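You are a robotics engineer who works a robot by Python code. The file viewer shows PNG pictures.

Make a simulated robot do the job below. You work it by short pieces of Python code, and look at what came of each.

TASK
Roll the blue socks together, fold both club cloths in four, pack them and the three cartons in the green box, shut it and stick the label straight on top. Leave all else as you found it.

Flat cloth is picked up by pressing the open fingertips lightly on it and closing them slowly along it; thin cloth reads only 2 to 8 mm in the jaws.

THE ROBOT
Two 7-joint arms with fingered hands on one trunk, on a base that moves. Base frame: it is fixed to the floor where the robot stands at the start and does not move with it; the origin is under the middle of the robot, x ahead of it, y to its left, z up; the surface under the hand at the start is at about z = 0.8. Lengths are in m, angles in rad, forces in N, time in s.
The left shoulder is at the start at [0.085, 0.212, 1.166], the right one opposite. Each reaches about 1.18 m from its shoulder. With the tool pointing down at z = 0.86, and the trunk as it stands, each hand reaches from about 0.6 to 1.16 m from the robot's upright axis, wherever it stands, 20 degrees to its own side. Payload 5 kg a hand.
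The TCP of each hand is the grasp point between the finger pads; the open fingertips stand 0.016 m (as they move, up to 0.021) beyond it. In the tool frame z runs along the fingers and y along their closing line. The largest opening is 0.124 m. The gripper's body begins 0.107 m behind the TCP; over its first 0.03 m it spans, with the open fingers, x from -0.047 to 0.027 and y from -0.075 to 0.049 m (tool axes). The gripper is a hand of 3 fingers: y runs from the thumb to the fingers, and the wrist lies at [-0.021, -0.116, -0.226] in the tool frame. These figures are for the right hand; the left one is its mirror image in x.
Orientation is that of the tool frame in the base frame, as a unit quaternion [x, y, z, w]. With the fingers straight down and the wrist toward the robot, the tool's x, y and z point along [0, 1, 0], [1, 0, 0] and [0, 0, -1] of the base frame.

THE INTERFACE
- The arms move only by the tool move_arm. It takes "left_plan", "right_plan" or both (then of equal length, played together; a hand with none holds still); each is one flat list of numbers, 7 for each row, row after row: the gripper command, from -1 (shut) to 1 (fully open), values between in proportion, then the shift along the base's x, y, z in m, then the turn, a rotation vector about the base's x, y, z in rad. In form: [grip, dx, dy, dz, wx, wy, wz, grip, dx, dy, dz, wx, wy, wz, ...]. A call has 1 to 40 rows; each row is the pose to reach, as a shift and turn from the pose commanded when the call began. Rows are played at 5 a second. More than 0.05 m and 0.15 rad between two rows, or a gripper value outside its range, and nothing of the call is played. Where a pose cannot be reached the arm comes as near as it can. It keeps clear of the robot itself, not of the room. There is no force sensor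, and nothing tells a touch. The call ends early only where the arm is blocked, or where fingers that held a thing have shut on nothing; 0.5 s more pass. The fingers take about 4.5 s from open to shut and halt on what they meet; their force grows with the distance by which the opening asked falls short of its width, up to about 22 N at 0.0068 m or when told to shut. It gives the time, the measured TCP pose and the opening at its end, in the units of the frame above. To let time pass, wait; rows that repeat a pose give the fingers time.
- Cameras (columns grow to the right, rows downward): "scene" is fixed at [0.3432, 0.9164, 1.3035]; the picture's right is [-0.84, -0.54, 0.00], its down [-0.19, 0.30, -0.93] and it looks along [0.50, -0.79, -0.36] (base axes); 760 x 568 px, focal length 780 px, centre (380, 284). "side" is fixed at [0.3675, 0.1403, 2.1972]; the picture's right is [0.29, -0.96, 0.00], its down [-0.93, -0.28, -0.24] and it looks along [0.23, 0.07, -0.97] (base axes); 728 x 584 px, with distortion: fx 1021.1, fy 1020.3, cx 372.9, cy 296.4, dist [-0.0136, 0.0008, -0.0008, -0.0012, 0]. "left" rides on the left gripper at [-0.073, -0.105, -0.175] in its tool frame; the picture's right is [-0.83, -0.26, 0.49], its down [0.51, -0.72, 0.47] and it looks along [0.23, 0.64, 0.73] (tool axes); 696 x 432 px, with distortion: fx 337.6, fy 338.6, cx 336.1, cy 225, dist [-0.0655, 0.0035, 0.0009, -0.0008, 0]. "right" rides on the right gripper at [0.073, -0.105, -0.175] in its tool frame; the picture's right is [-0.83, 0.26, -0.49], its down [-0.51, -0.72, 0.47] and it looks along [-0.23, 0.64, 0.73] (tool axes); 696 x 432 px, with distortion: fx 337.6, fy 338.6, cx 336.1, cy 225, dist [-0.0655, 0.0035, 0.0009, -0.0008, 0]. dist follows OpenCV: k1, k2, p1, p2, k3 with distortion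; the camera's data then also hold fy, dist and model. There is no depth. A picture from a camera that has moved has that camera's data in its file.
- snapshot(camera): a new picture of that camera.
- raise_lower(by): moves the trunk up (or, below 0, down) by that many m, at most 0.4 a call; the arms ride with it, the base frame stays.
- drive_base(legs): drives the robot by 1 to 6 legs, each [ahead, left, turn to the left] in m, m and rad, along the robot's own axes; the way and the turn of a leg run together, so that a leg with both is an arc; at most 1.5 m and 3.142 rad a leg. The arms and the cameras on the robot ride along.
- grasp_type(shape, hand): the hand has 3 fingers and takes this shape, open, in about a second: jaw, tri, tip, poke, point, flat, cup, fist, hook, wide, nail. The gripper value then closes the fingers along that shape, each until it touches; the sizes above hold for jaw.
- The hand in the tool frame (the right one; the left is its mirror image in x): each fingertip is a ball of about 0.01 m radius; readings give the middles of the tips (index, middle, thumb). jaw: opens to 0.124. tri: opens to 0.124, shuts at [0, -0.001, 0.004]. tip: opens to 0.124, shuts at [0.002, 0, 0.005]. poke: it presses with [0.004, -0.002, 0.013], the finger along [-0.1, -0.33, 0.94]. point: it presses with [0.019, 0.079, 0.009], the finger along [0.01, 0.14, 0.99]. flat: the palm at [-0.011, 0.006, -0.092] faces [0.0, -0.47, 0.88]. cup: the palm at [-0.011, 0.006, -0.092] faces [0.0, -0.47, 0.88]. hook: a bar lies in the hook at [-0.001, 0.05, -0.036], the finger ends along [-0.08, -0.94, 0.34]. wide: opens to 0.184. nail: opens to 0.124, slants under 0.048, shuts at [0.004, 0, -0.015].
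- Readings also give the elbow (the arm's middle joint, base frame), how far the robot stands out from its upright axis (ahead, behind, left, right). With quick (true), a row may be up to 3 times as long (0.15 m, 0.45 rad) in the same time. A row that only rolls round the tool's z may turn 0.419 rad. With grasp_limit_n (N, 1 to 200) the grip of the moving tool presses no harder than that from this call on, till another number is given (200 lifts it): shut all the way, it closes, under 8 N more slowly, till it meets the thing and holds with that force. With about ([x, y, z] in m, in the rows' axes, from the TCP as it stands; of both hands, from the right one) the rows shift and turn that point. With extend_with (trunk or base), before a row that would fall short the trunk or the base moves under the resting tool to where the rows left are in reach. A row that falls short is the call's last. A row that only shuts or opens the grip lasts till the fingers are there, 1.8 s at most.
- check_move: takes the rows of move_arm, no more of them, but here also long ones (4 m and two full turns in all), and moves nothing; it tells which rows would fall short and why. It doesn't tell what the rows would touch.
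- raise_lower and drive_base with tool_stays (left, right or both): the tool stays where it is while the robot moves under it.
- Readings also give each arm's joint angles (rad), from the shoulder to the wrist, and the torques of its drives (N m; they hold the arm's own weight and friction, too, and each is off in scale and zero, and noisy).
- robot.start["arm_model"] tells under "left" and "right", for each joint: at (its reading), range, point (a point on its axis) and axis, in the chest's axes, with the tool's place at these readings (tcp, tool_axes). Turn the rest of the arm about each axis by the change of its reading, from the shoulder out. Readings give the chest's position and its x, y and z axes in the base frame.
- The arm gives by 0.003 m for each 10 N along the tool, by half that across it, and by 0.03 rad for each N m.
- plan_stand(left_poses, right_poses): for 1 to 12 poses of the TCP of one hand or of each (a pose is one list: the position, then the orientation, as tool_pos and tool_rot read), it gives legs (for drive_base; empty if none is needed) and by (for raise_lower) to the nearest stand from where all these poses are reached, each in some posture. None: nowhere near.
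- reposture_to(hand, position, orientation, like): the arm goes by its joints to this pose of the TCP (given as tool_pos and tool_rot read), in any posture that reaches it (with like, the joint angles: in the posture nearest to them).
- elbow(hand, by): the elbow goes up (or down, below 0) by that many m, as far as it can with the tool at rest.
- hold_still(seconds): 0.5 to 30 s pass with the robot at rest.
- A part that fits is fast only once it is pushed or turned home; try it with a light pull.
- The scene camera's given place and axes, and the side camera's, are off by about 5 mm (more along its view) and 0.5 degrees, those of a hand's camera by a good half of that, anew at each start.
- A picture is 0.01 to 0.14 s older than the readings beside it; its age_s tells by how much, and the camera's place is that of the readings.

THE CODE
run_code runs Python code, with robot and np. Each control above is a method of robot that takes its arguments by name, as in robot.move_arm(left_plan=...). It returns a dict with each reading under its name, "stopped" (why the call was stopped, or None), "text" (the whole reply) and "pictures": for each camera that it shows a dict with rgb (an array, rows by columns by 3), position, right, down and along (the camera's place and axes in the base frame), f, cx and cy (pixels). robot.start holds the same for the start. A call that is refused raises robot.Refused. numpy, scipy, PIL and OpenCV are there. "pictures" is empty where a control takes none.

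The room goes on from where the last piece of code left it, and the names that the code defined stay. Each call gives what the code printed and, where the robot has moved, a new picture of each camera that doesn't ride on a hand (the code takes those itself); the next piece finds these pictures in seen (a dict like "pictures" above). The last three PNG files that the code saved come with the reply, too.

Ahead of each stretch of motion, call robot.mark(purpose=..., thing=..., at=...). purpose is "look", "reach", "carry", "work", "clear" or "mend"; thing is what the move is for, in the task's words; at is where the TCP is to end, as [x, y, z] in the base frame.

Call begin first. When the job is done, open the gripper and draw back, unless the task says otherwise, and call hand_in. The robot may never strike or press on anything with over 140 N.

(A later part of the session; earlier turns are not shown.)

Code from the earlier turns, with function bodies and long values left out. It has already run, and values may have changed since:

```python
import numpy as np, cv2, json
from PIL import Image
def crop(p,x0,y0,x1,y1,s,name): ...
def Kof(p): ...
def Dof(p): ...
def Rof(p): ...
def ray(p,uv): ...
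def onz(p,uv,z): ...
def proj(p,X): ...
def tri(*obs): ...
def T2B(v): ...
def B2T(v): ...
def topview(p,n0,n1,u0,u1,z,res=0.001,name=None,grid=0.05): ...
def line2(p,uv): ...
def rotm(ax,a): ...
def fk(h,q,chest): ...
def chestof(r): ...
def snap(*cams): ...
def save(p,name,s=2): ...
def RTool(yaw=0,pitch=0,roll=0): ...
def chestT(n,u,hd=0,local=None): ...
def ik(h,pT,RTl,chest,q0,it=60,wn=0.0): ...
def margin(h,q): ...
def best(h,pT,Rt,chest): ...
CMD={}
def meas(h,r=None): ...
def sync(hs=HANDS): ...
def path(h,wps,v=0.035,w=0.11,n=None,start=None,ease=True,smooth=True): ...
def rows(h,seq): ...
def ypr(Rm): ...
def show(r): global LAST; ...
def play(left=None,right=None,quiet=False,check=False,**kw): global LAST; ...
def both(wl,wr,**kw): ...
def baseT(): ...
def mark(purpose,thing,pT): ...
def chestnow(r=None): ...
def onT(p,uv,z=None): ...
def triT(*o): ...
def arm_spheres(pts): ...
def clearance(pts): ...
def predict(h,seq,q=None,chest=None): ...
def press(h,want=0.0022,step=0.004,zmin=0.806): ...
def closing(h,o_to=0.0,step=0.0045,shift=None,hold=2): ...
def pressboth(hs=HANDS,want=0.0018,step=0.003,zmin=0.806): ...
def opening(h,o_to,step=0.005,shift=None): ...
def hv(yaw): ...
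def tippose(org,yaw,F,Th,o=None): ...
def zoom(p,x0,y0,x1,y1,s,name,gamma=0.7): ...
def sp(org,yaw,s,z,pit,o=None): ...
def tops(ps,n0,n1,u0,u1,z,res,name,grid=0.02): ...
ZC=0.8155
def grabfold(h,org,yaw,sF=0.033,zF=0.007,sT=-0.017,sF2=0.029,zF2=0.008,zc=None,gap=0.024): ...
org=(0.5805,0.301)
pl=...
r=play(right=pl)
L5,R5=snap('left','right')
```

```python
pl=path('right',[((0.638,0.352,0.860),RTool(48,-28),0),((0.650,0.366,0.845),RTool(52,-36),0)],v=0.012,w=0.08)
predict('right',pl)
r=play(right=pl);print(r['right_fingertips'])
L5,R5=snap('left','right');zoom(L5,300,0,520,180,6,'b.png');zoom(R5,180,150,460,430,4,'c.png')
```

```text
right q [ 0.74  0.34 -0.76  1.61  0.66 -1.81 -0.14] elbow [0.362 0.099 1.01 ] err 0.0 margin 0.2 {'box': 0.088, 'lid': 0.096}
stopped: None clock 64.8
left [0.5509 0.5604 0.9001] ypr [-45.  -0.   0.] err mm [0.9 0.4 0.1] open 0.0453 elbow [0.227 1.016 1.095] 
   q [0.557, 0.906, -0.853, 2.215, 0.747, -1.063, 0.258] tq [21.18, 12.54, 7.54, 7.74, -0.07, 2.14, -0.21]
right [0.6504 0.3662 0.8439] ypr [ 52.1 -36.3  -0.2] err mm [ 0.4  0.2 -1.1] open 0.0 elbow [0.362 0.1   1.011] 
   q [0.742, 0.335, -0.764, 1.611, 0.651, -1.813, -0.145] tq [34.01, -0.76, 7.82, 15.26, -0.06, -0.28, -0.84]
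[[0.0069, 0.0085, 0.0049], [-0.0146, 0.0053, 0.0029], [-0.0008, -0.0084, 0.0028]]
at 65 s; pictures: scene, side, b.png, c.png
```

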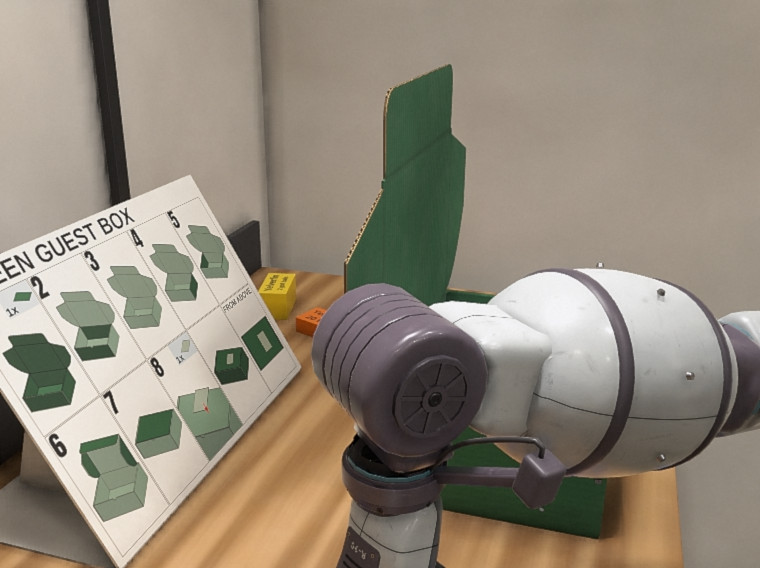

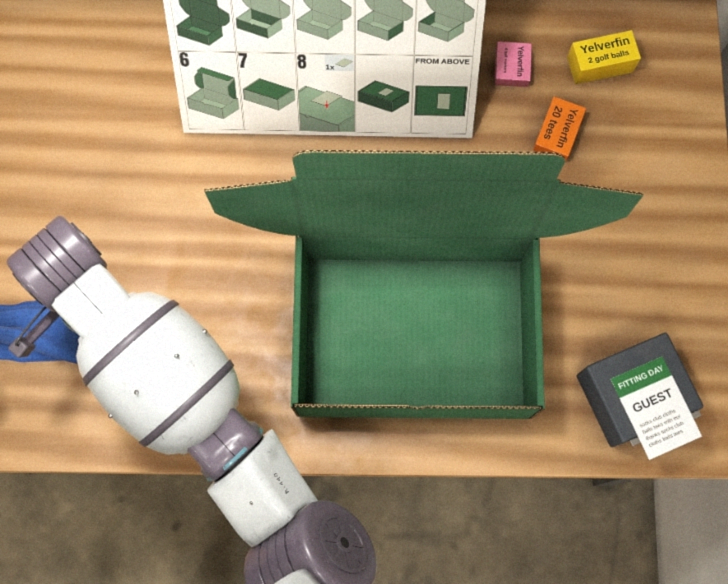

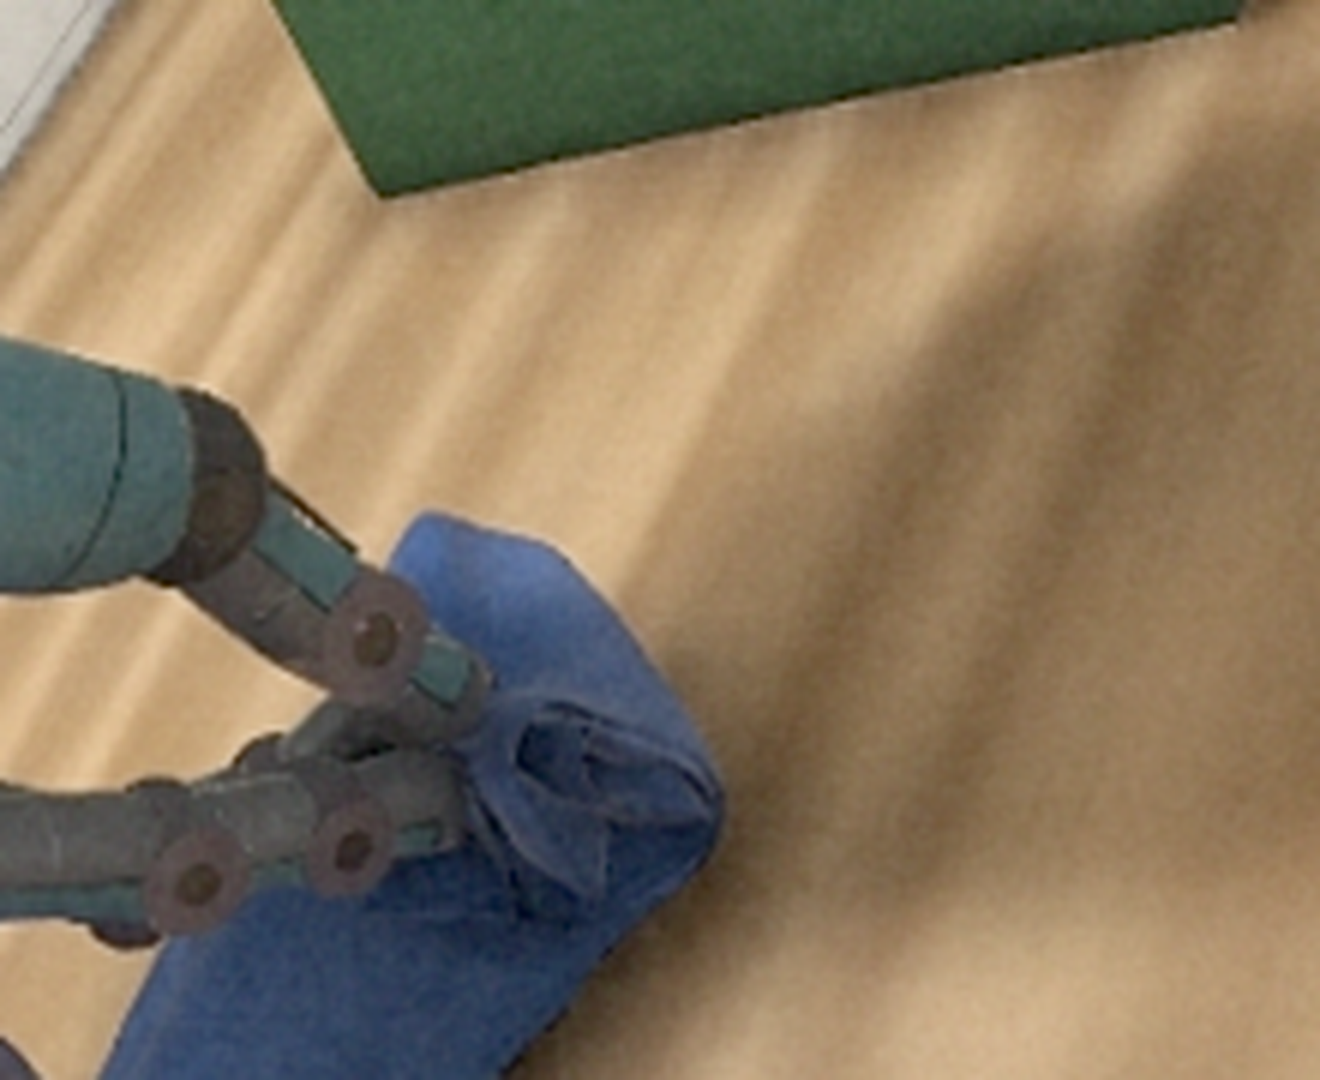

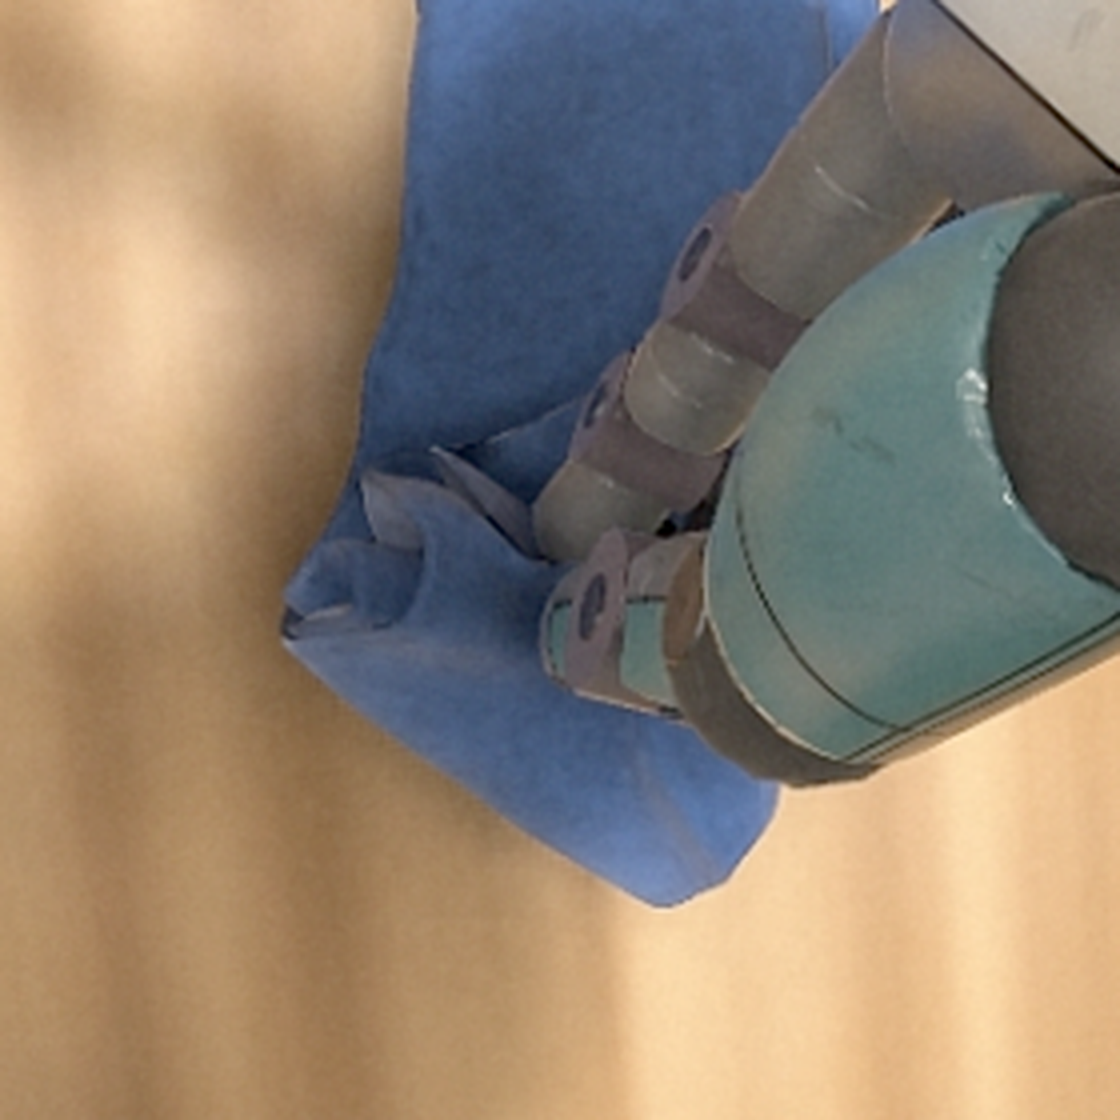

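```python
def letgo(h,p_end,yaw,nxt,yaw2,pit0=-36,fw=0.010,o2=0.04):
    p_end=np.array(p_end,float)
    pl=path(h,[(p_end,RTool(yaw,pit0),0)],v=0.008,w=0.08) if np.linalg.norm(p_end-CMD[h][0])>0.002 else []
    pl+=[(p_end+hv(yaw)*fw*f+[0,0,0.011*f],RTool(yaw,pit0+8*f),0.008+0.024*f) for f in np.linspace(0,1,6)[1:]]
    pl+=path(h,[(p_end+hv(yaw)*(fw+0.002)+[0,0,0.036],RTool(yaw,-15),o2),(nxt,RTool(yaw2,5),o2)],v=0.015,w=0.12,start=pl[-1])
    return pl
pl=letgo('right',(0.656,0.375,0.837),54,(0.642,0.352,0.878),54)
predict('right',pl)
r=play(right=pl)
L5,R5=snap('left','right');zoom(L5,300,0,520,180,6,'b.png');zoom(R5,180,150,460,430,4,'c.png')
tops([L5,R5,seen['side']],0.54,0.78,0.26,0.50,0.815,0.0004,'a.png')
```

```text
right q [ 0.39  0.53 -0.45  1.96  0.86 -1.21 -0.34] elbow [0.217 0.004 0.976] err 0.0001 margin 0.2 {'box': 0.086, 'lid': 0.094}
stopped: None clock 68.2
left [0.5511 0.5607 0.8997] ypr [-45.   -0.1  -0.1] err mm [ 1.1  0.7 -0.3] open 0.0453 elbow [0.227 1.016 1.095] 
   q [0.557, 0.906, -0.853, 2.215, 0.747, -1.063, 0.258] tq [21.91, 12.02, 7.06, 8.24, -0.11, 2.04, -0.06]
right [0.6427 0.3523 0.8772] ypr [54.2  4.8  0. ] err mm [ 0.7  0.3 -0.8] open 0.0387 elbow [0.219 0.003 0.977] 
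   q [0.396, 0.534, -0.452, 1.953, 0.862, -1.21, -0.34] tq [23.07, 9.2, 7.61, 16.52, 0.42, 0.75, -0.73]
at 68 s; pictures: scene, side, c.png, _t.png, a.png
```

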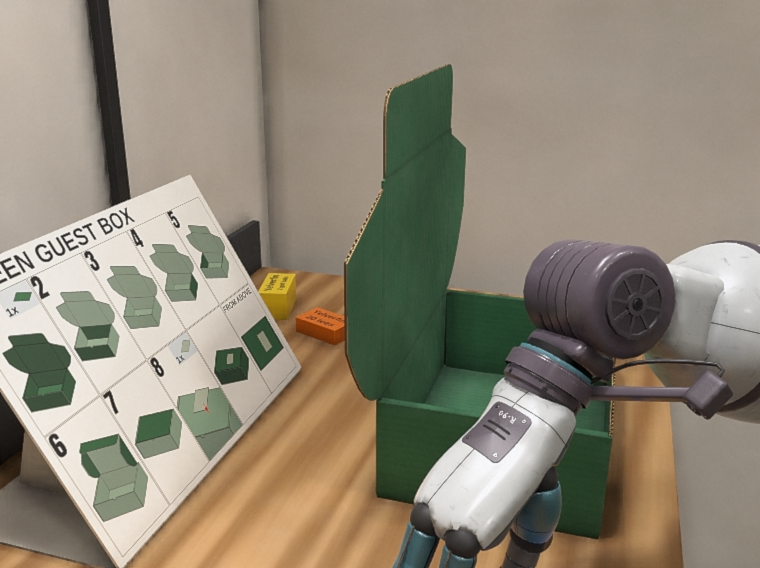

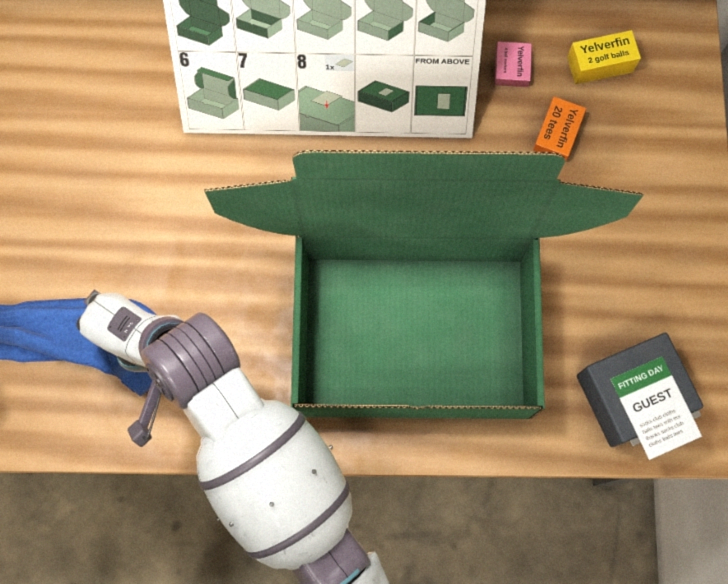

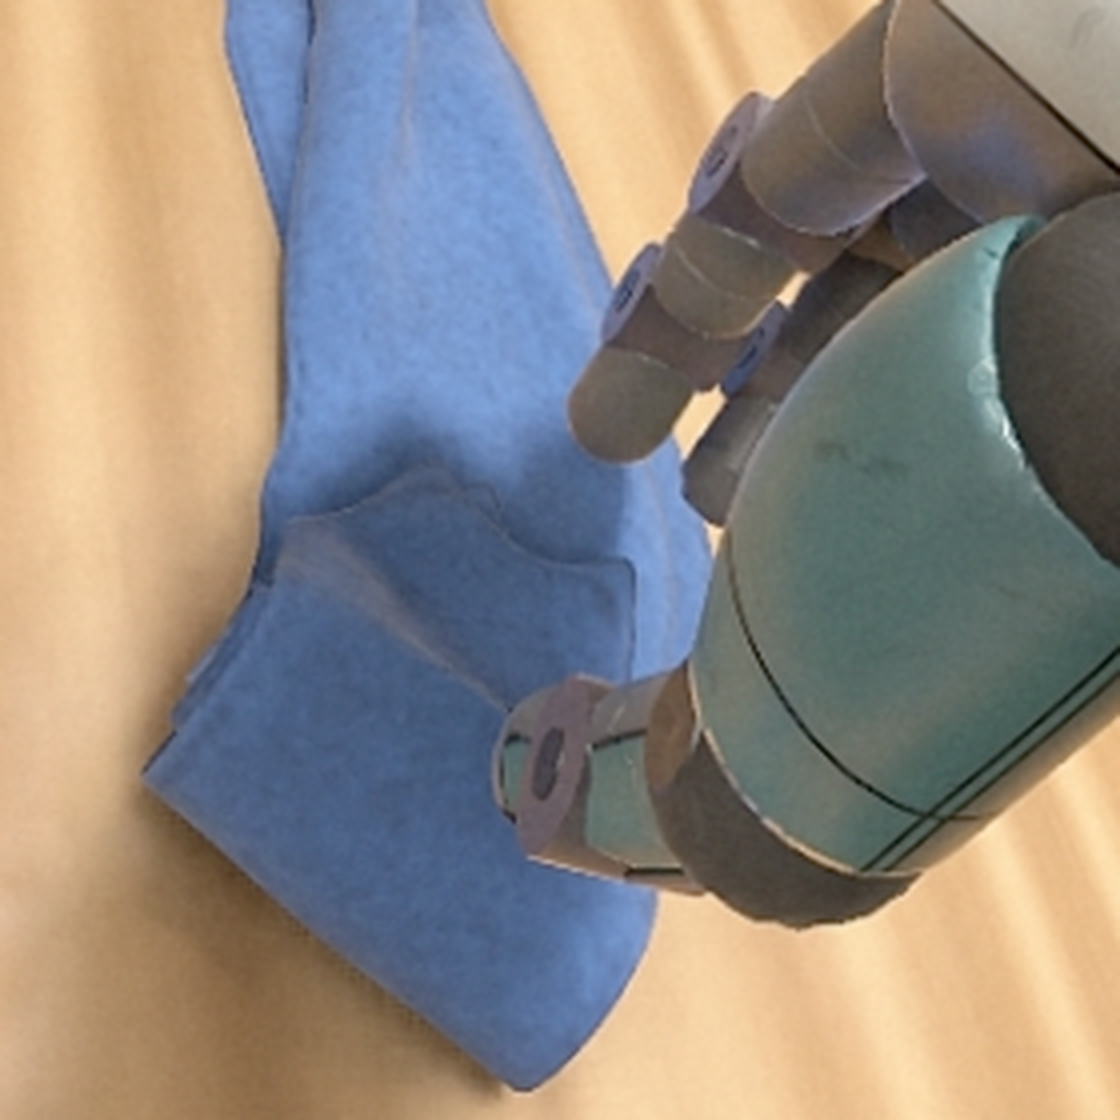

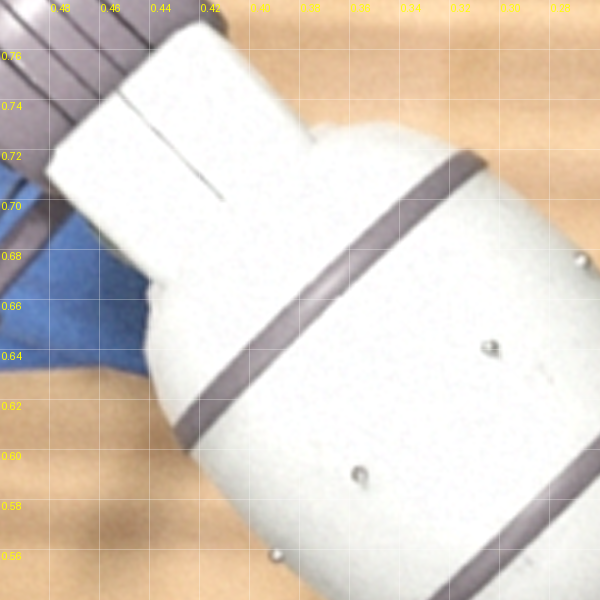

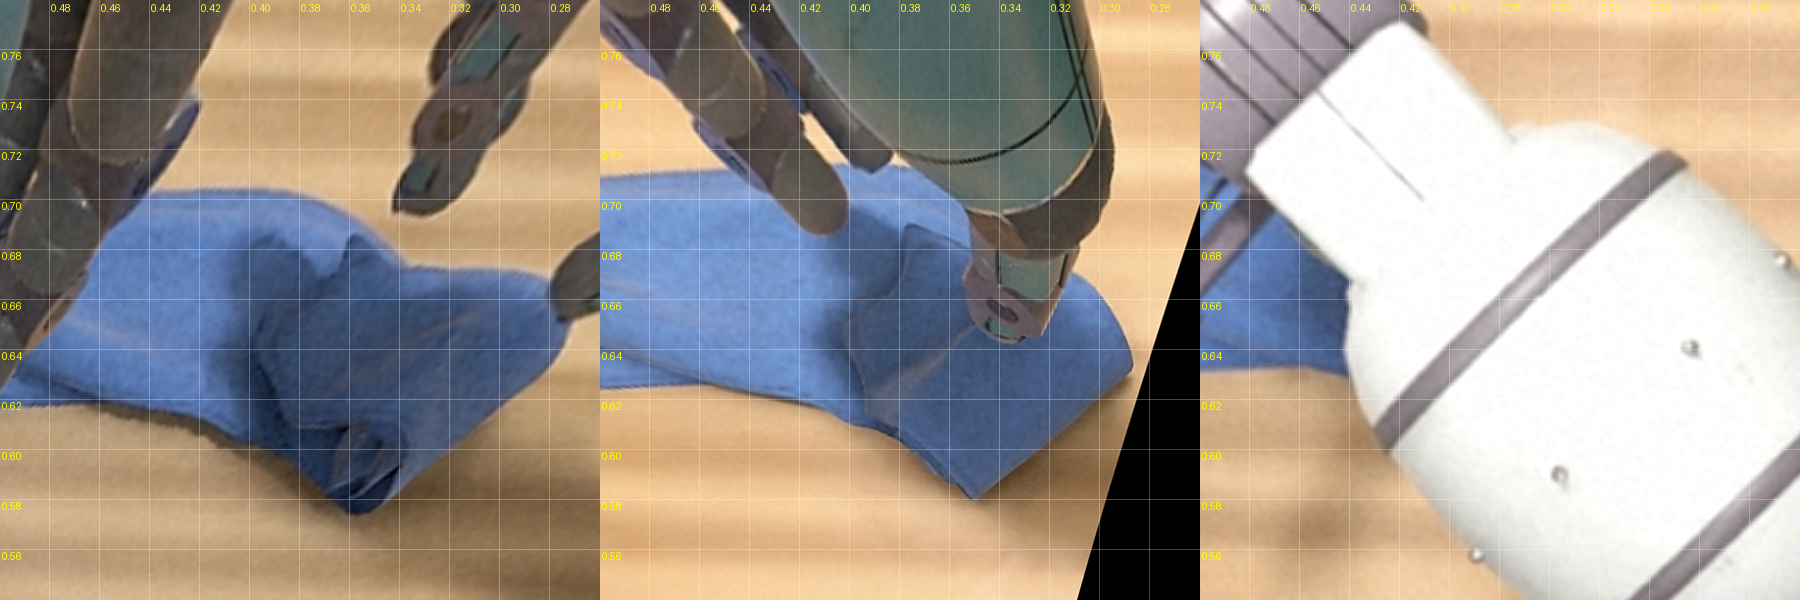

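View /workdir/runs/start0/b.png

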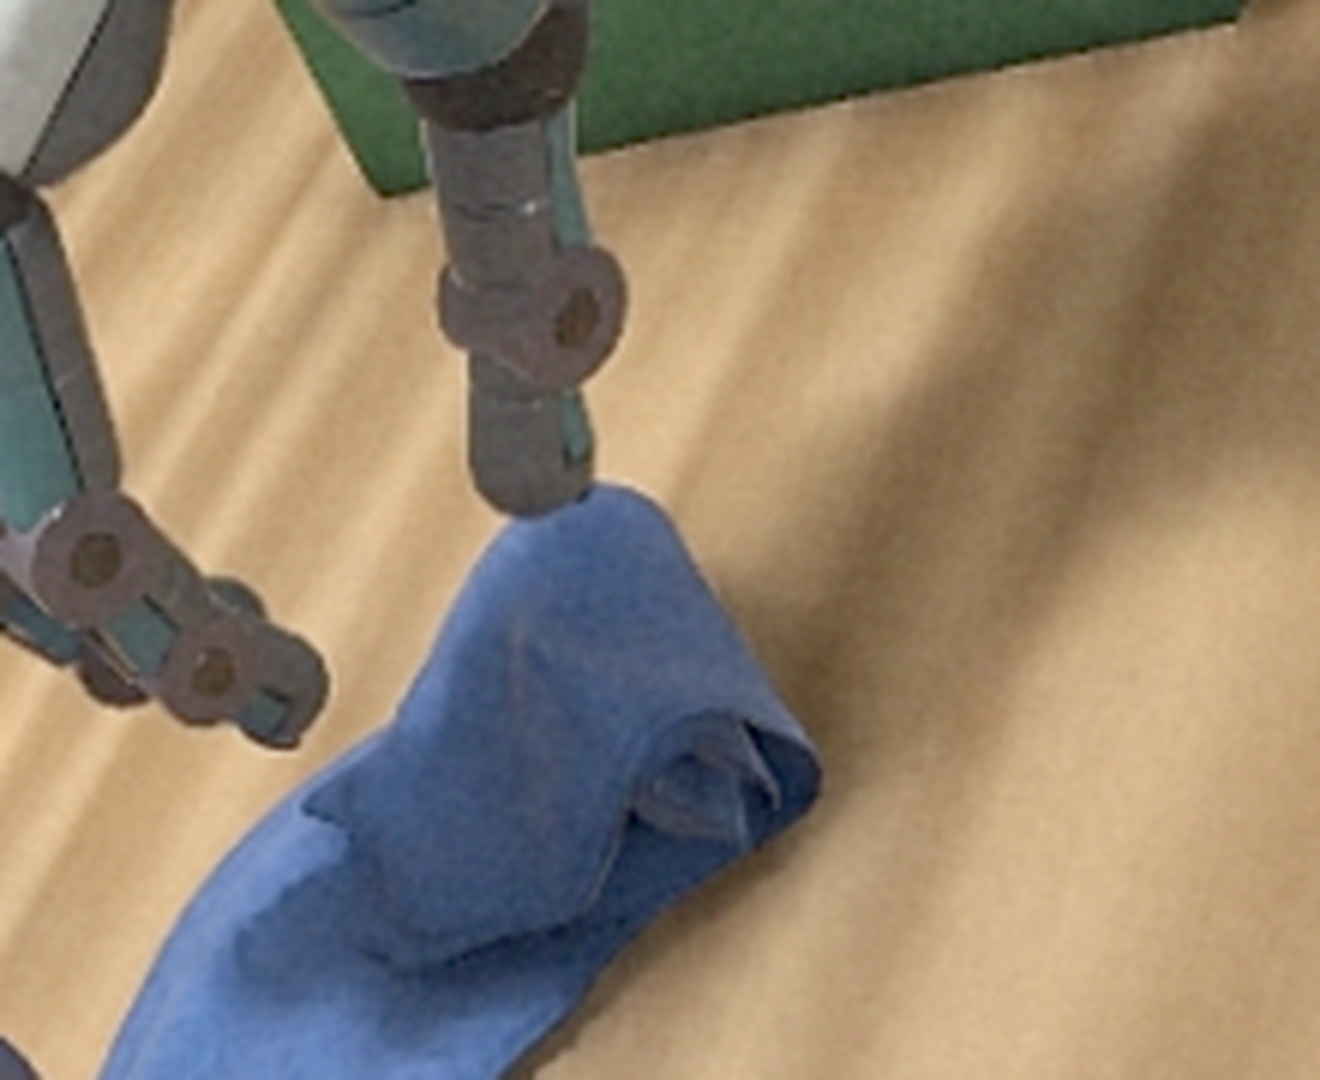

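```python
ZC=0.817
org=(0.606,0.320)
pl=grabfold('right',org,44,sF=0.060,zF=0.009,sT=-0.015,sF2=0.020,zF2=0.010)
predict('right',pl)
r=play(right=pl);print(r['right_fingertips'])
L5,R5=snap('left','right');zoom(L5,300,0,520,180,6,'b.png');zoom(R5,180,150,460,430,4,'c.png')
```

```text
right q [ 0.07  0.58 -0.33  1.99  0.89 -0.7  -0.43] elbow [ 0.089 -0.019  0.967] err 0.0002 margin 0.49 {'box': 0.039}
stopped: None clock 72.3
left [0.5507 0.5604 0.8999] ypr [-45.   -0.1   0.1] err mm [ 0.7  0.4 -0.1] open 0.0453 elbow [0.227 1.016 1.096] 
   q [0.555, 0.904, -0.855, 2.213, 0.747, -1.061, 0.258] tq [21.3, 11.51, 7.17, 8.77, -0.16, 1.82, -0.08]
right [0.6113 0.3252 0.8256] ypr [44.2 22.4  0.3] err mm [ 0.1  0.2 -0.9] open 0.0105 elbow [ 0.09  -0.018  0.967] 
   q [0.077, 0.578, -0.328, 1.981, 0.899, -0.71, -0.431] tq [15.49, 12.79, 6.0, 17.32, 0.26, 0.89, -0.58]
[[0.0077, 0.0159, 0.0053], [-0.0159, 0.0143, 0.0042], [0.0007, -0.0082, 0.0017]]
at 72 s; pictures: scene, side, b.png, c.png
```

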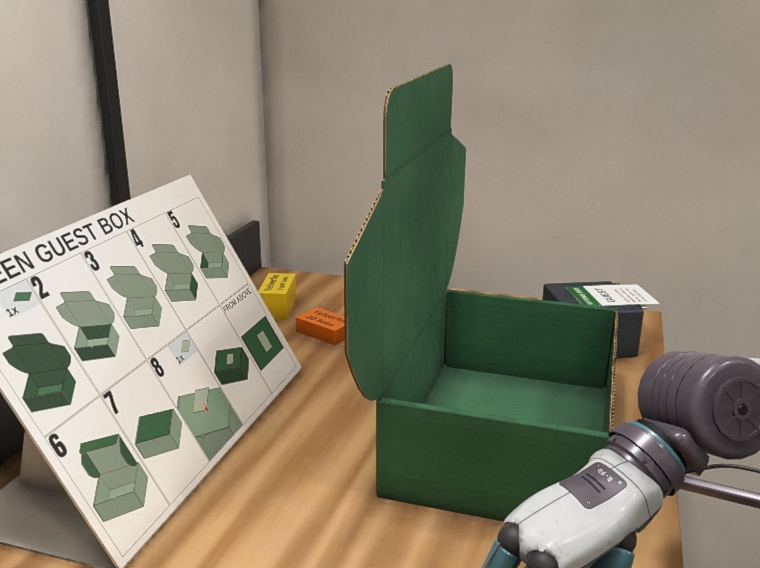

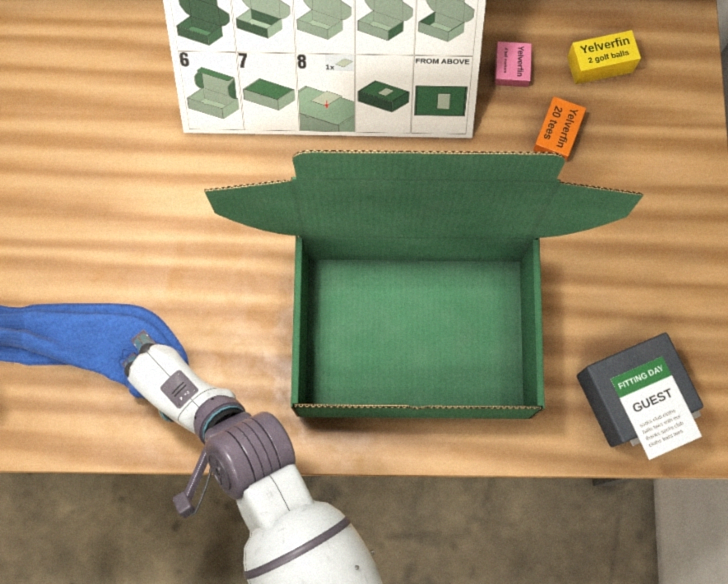

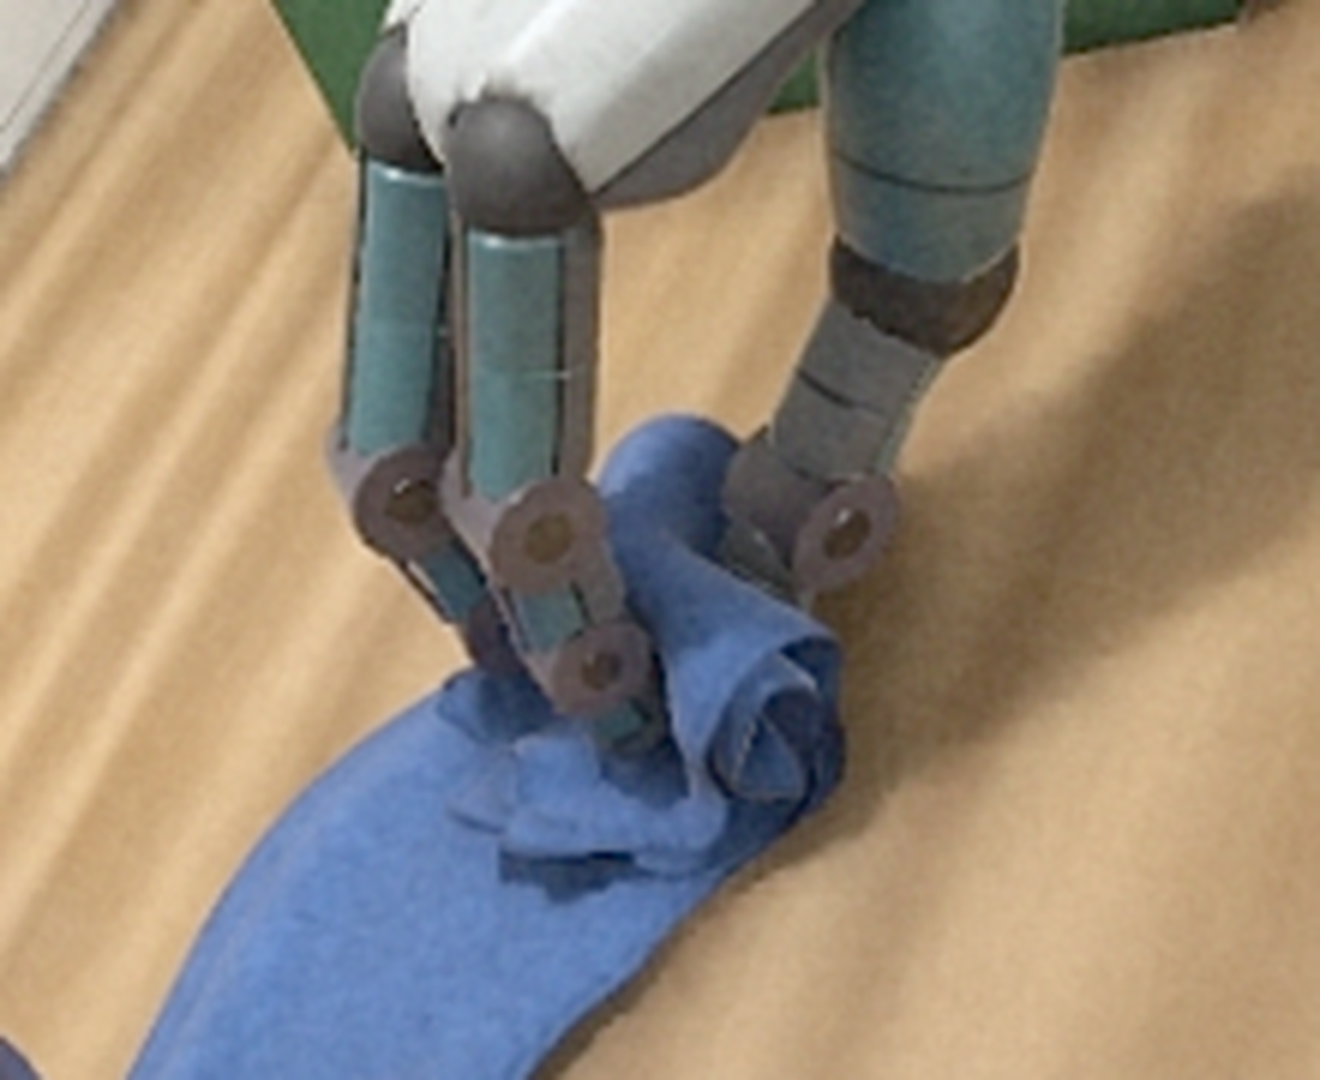

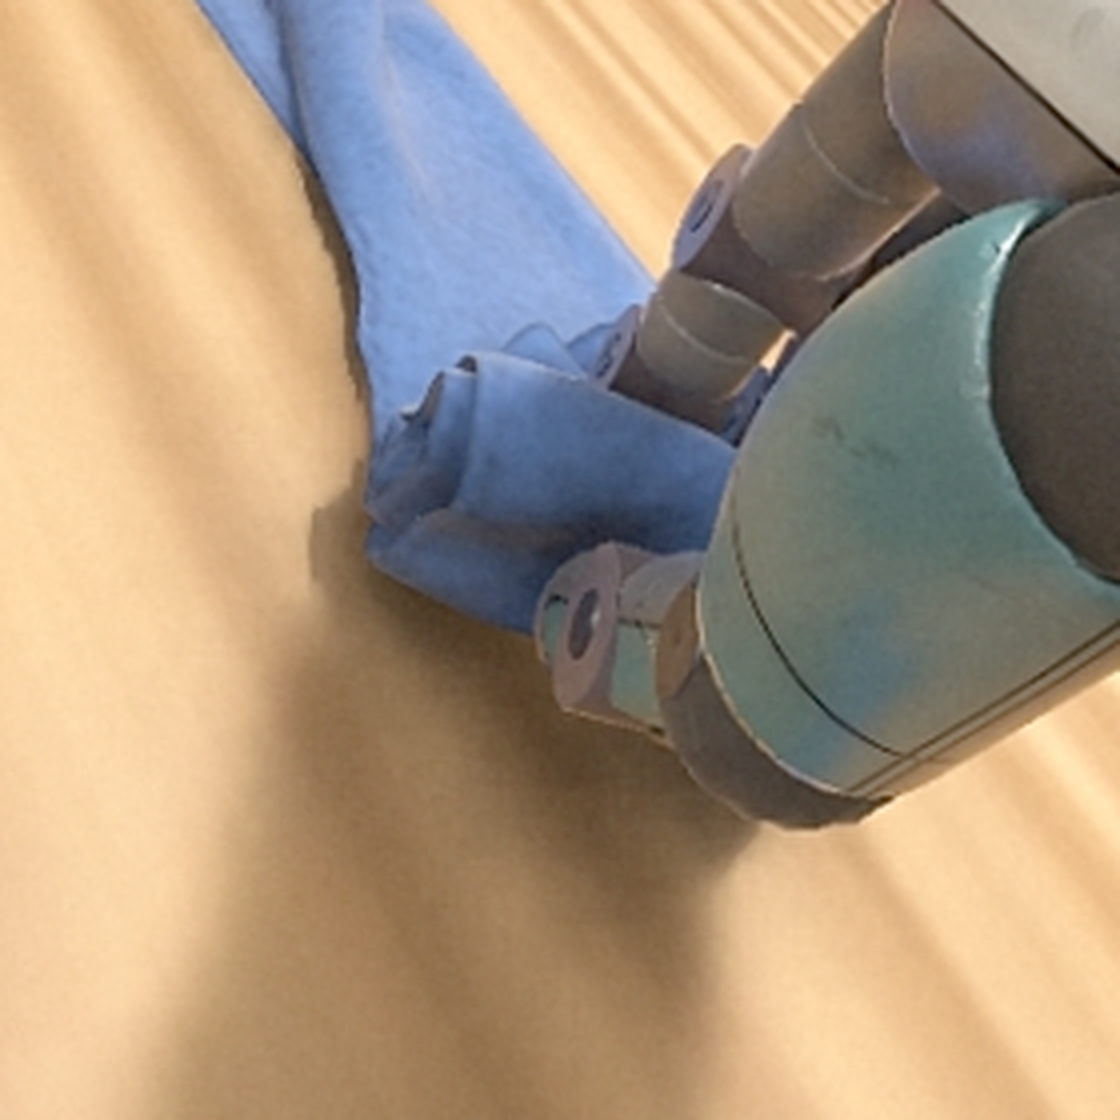

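```python
pl=path('right',[sp(org,44,0.010,0.840,12,0),(sp(org,44,0.022,0.858,0,0)[0],RTool(46,-14),0),(sp(org,44,0.040,0.862,0,0)[0],RTool(52,-42),0),((0.648,0.366,0.851),RTool(60,-44),0)],v=0.012,w=0.10)
predict('right',pl);play(right=pl,check=True)
r=play(right=pl);print(r['right_fingertips'])
L5,R5=snap('left','right');zoom(L5,300,0,520,180,6,'b.png');zoom(R5,180,150,460,430,4,'c.png')
```

```text
right q [ 0.8   0.3  -0.83  1.55  0.64 -1.91 -0.25] elbow [0.384 0.12  1.023] err 0.0002 margin 0.07 {'box': 0.047, 'lid': 0.097}
every row is in reach
right fingertips at the last pose, as now bent (base frame): [[0.514, 0.543, 0.836], [0.537, 0.536, 0.838], [0.518, 0.526, 0.856]]
stopped: None clock 76.2
left [0.5507 0.5604 0.9   ] ypr [-45.  -0.   0.] err mm [0.7 0.4 0. ] open 0.0453 elbow [0.227 1.016 1.095] 
   q [0.557, 0.906, -0.853, 2.215, 0.745, -1.063, 0.258] tq [21.61, 13.23, 8.16, 9.0, -0.07, 2.02, -0.18]
right [0.6486 0.367  0.8504] ypr [ 59.7 -44.    0.3] err mm [ 0.6  1.  -0.6] open 0.006 elbow [0.4   0.101 1.043] 
   q [0.859, 0.34, -0.932, 1.541, 0.742, -1.864, -0.183] tq [34.6, -1.31, 9.32, 14.2, 0.0, -0.56, -0.81]
[[0.0081, 0.013, 0.0046], [-0.0148, 0.0107, 0.0046], [0.0019, -0.0111, 0.0027]]
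at 76 s; pictures: scene, side, b.png, c.png
```

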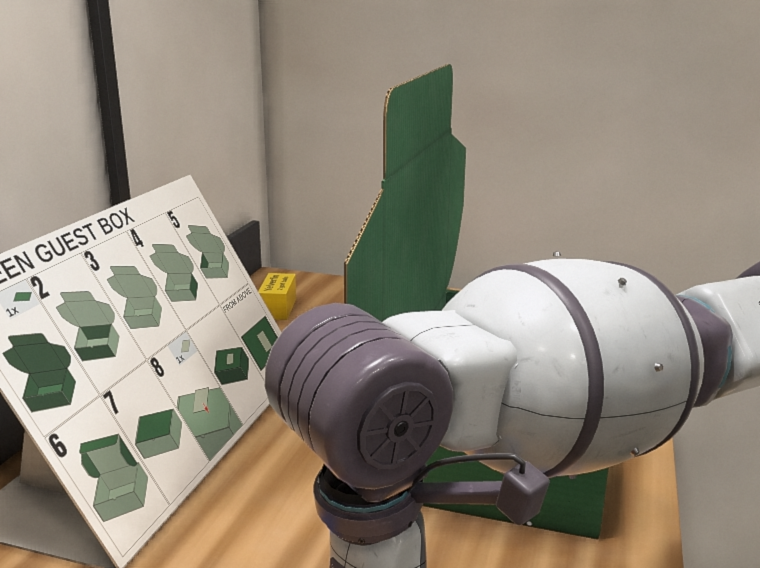

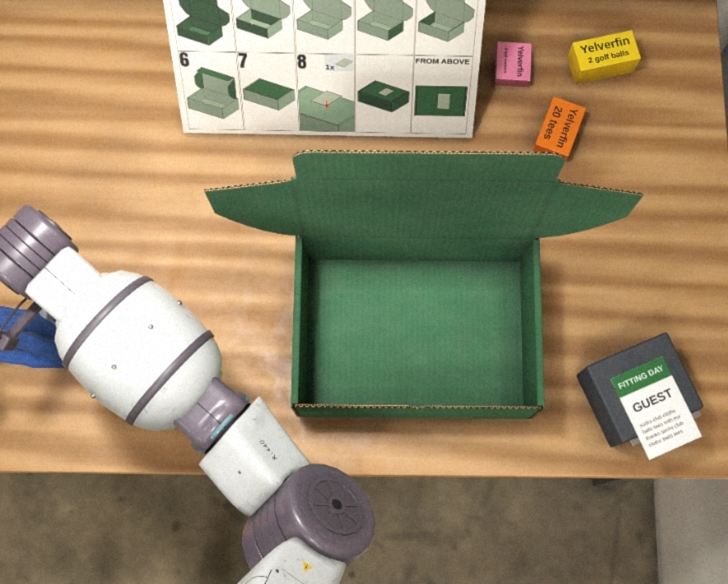

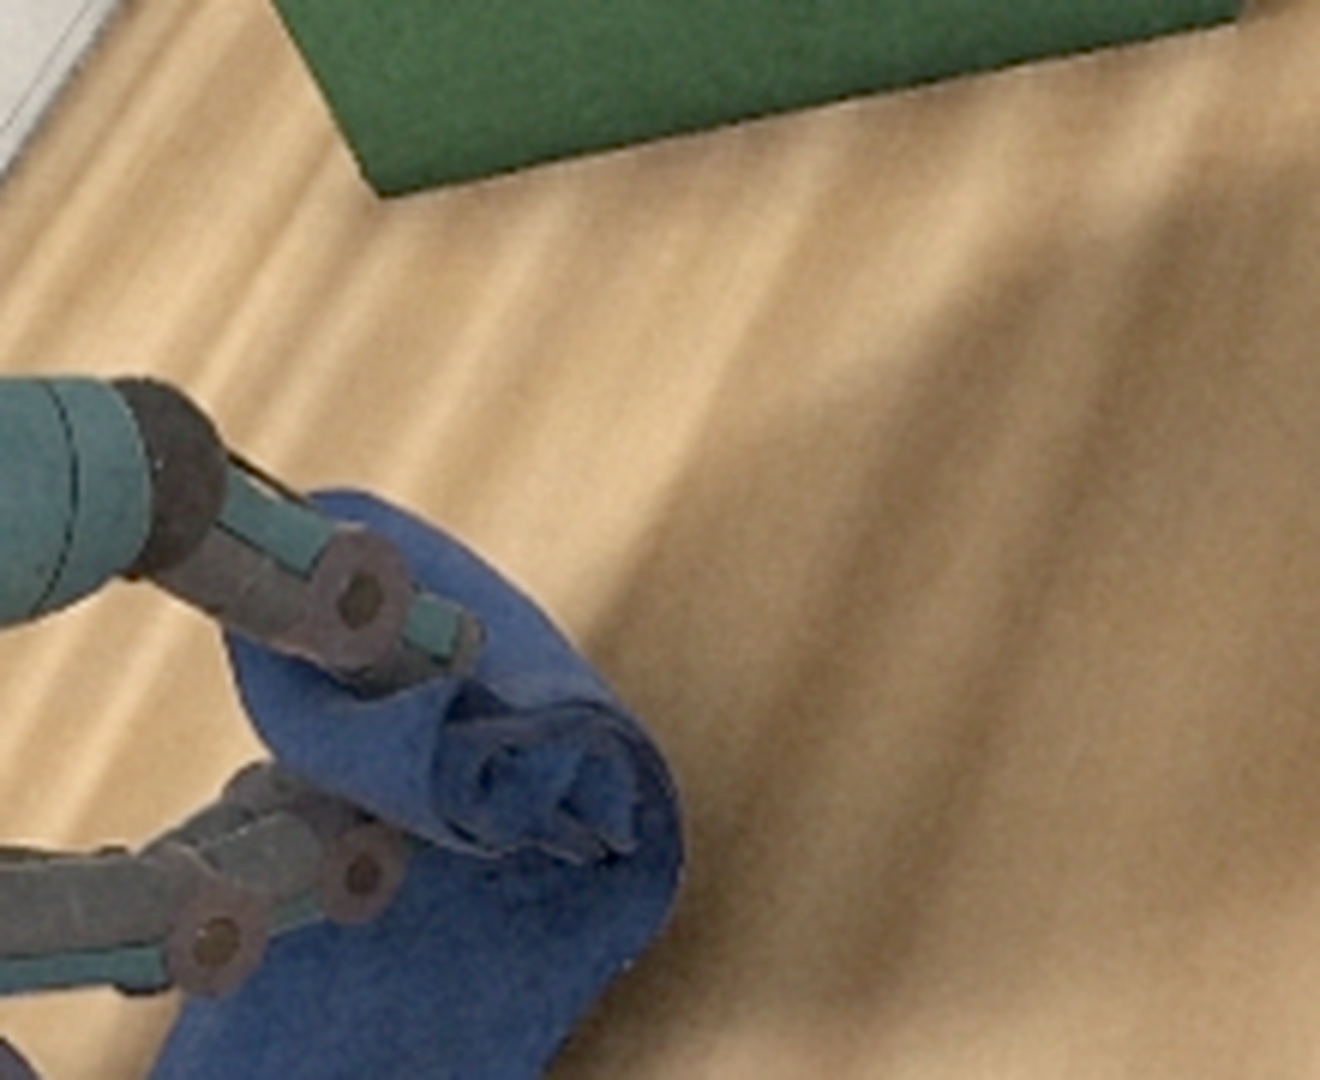

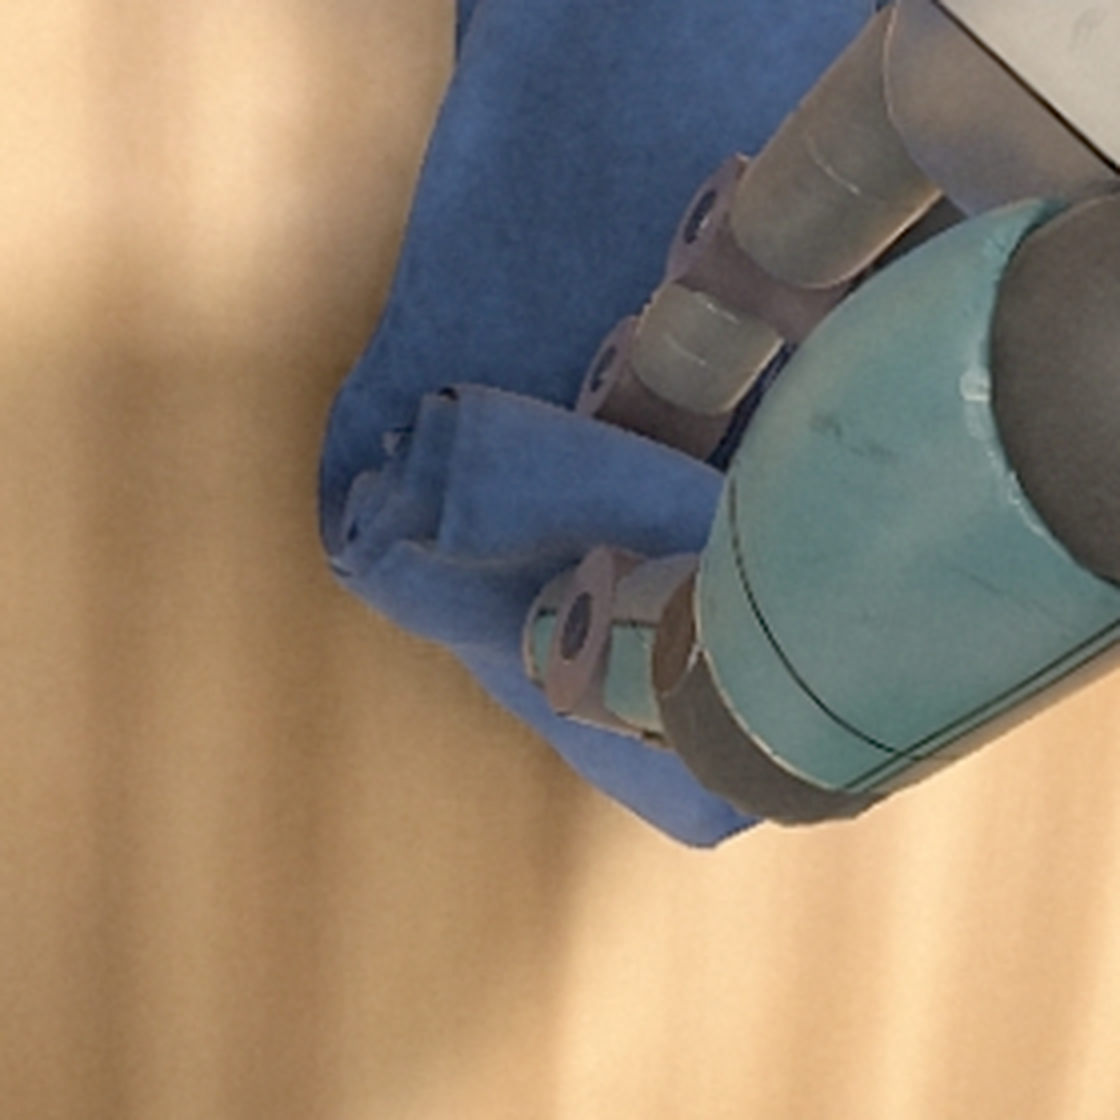

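```python
def setdown(h,org,yaw,nxt,yaw2,zF=0.009,pit=-38,o2=0.05,zT=0.018,gap=0.026,out=0.060):
    "org: where the finger tips land"
    c,s=np.cos(np.radians(pit)),np.sin(np.radians(pit))
    F0=np.array([0,ZC+zF]);T0=F0-gap*np.array([c,s])
    p_,R_,_=tippose(org,yaw,F0,T0)
    pl=path(h,[(p_,R_,0)],v=0.009,w=0.08)
    T1=np.array([T0[0]+0.003,ZC+zT]);F1=np.array([T1[0]+out,ZC+zF+0.004])
    for f in np.linspace(0,1,8)[1:]:
        p_,R_,o_=tippose(org,yaw,F0+(F1-F0)*f,T0+(T1-T0)*f**2);pl.append((p_,R_,max(o_,0.013)))
    pl+=path(h,[(pl[-1][0]+[0,0,0.034],RTool(yaw,0),o2),(nxt,RTool(yaw2,5),o2)],v=0.015,w=0.12,start=pl[-1])
    return pl
pl=setdown('right',(0.658,0.386),64,(0.648,0.362,0.882),62)
predict('right',pl)
r=play(right=pl)
L5,R5=snap('left','right')
tops([L5,R5],0.54,0.78,0.26,0.50,0.815,0.0004,'a.png')
zoom(L5,300,0,520,180,6,'b.png');zoom(R5,180,150,460,430,4,'c.png')
```

```text
right q [ 0.5   0.6  -0.57  1.9   1.01 -1.16 -0.43] elbow [ 0.252 -0.021  1.006] err 0.0002 margin 0.18 {'box': 0.064, 'lid': 0.085}
stopped: None clock 80.0
left [0.5504 0.5602 0.8999] ypr [-45.  -0.   0.] err mm [ 0.4  0.2 -0.1] open 0.0453 elbow [0.226 1.016 1.095] 
   q [0.555, 0.906, -0.853, 2.215, 0.747, -1.061, 0.258] tq [22.07, 12.51, 7.63, 8.7, -0.18, 1.9, -0.11]
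right [0.6482 0.3619 0.8817] ypr [61.8  4.8  0.2] err mm [ 0.2 -0.1 -0.3] open 0.0495 elbow [ 0.253 -0.021  1.007] 
   q [0.501, 0.6, -0.569, 1.901, 1.007, -1.164, -0.419] tq [25.9, 10.18, 8.22, 15.08, 0.57, 0.67, -0.71]
at 80 s; pictures: scene, side, a.png, b.png, c.png
```

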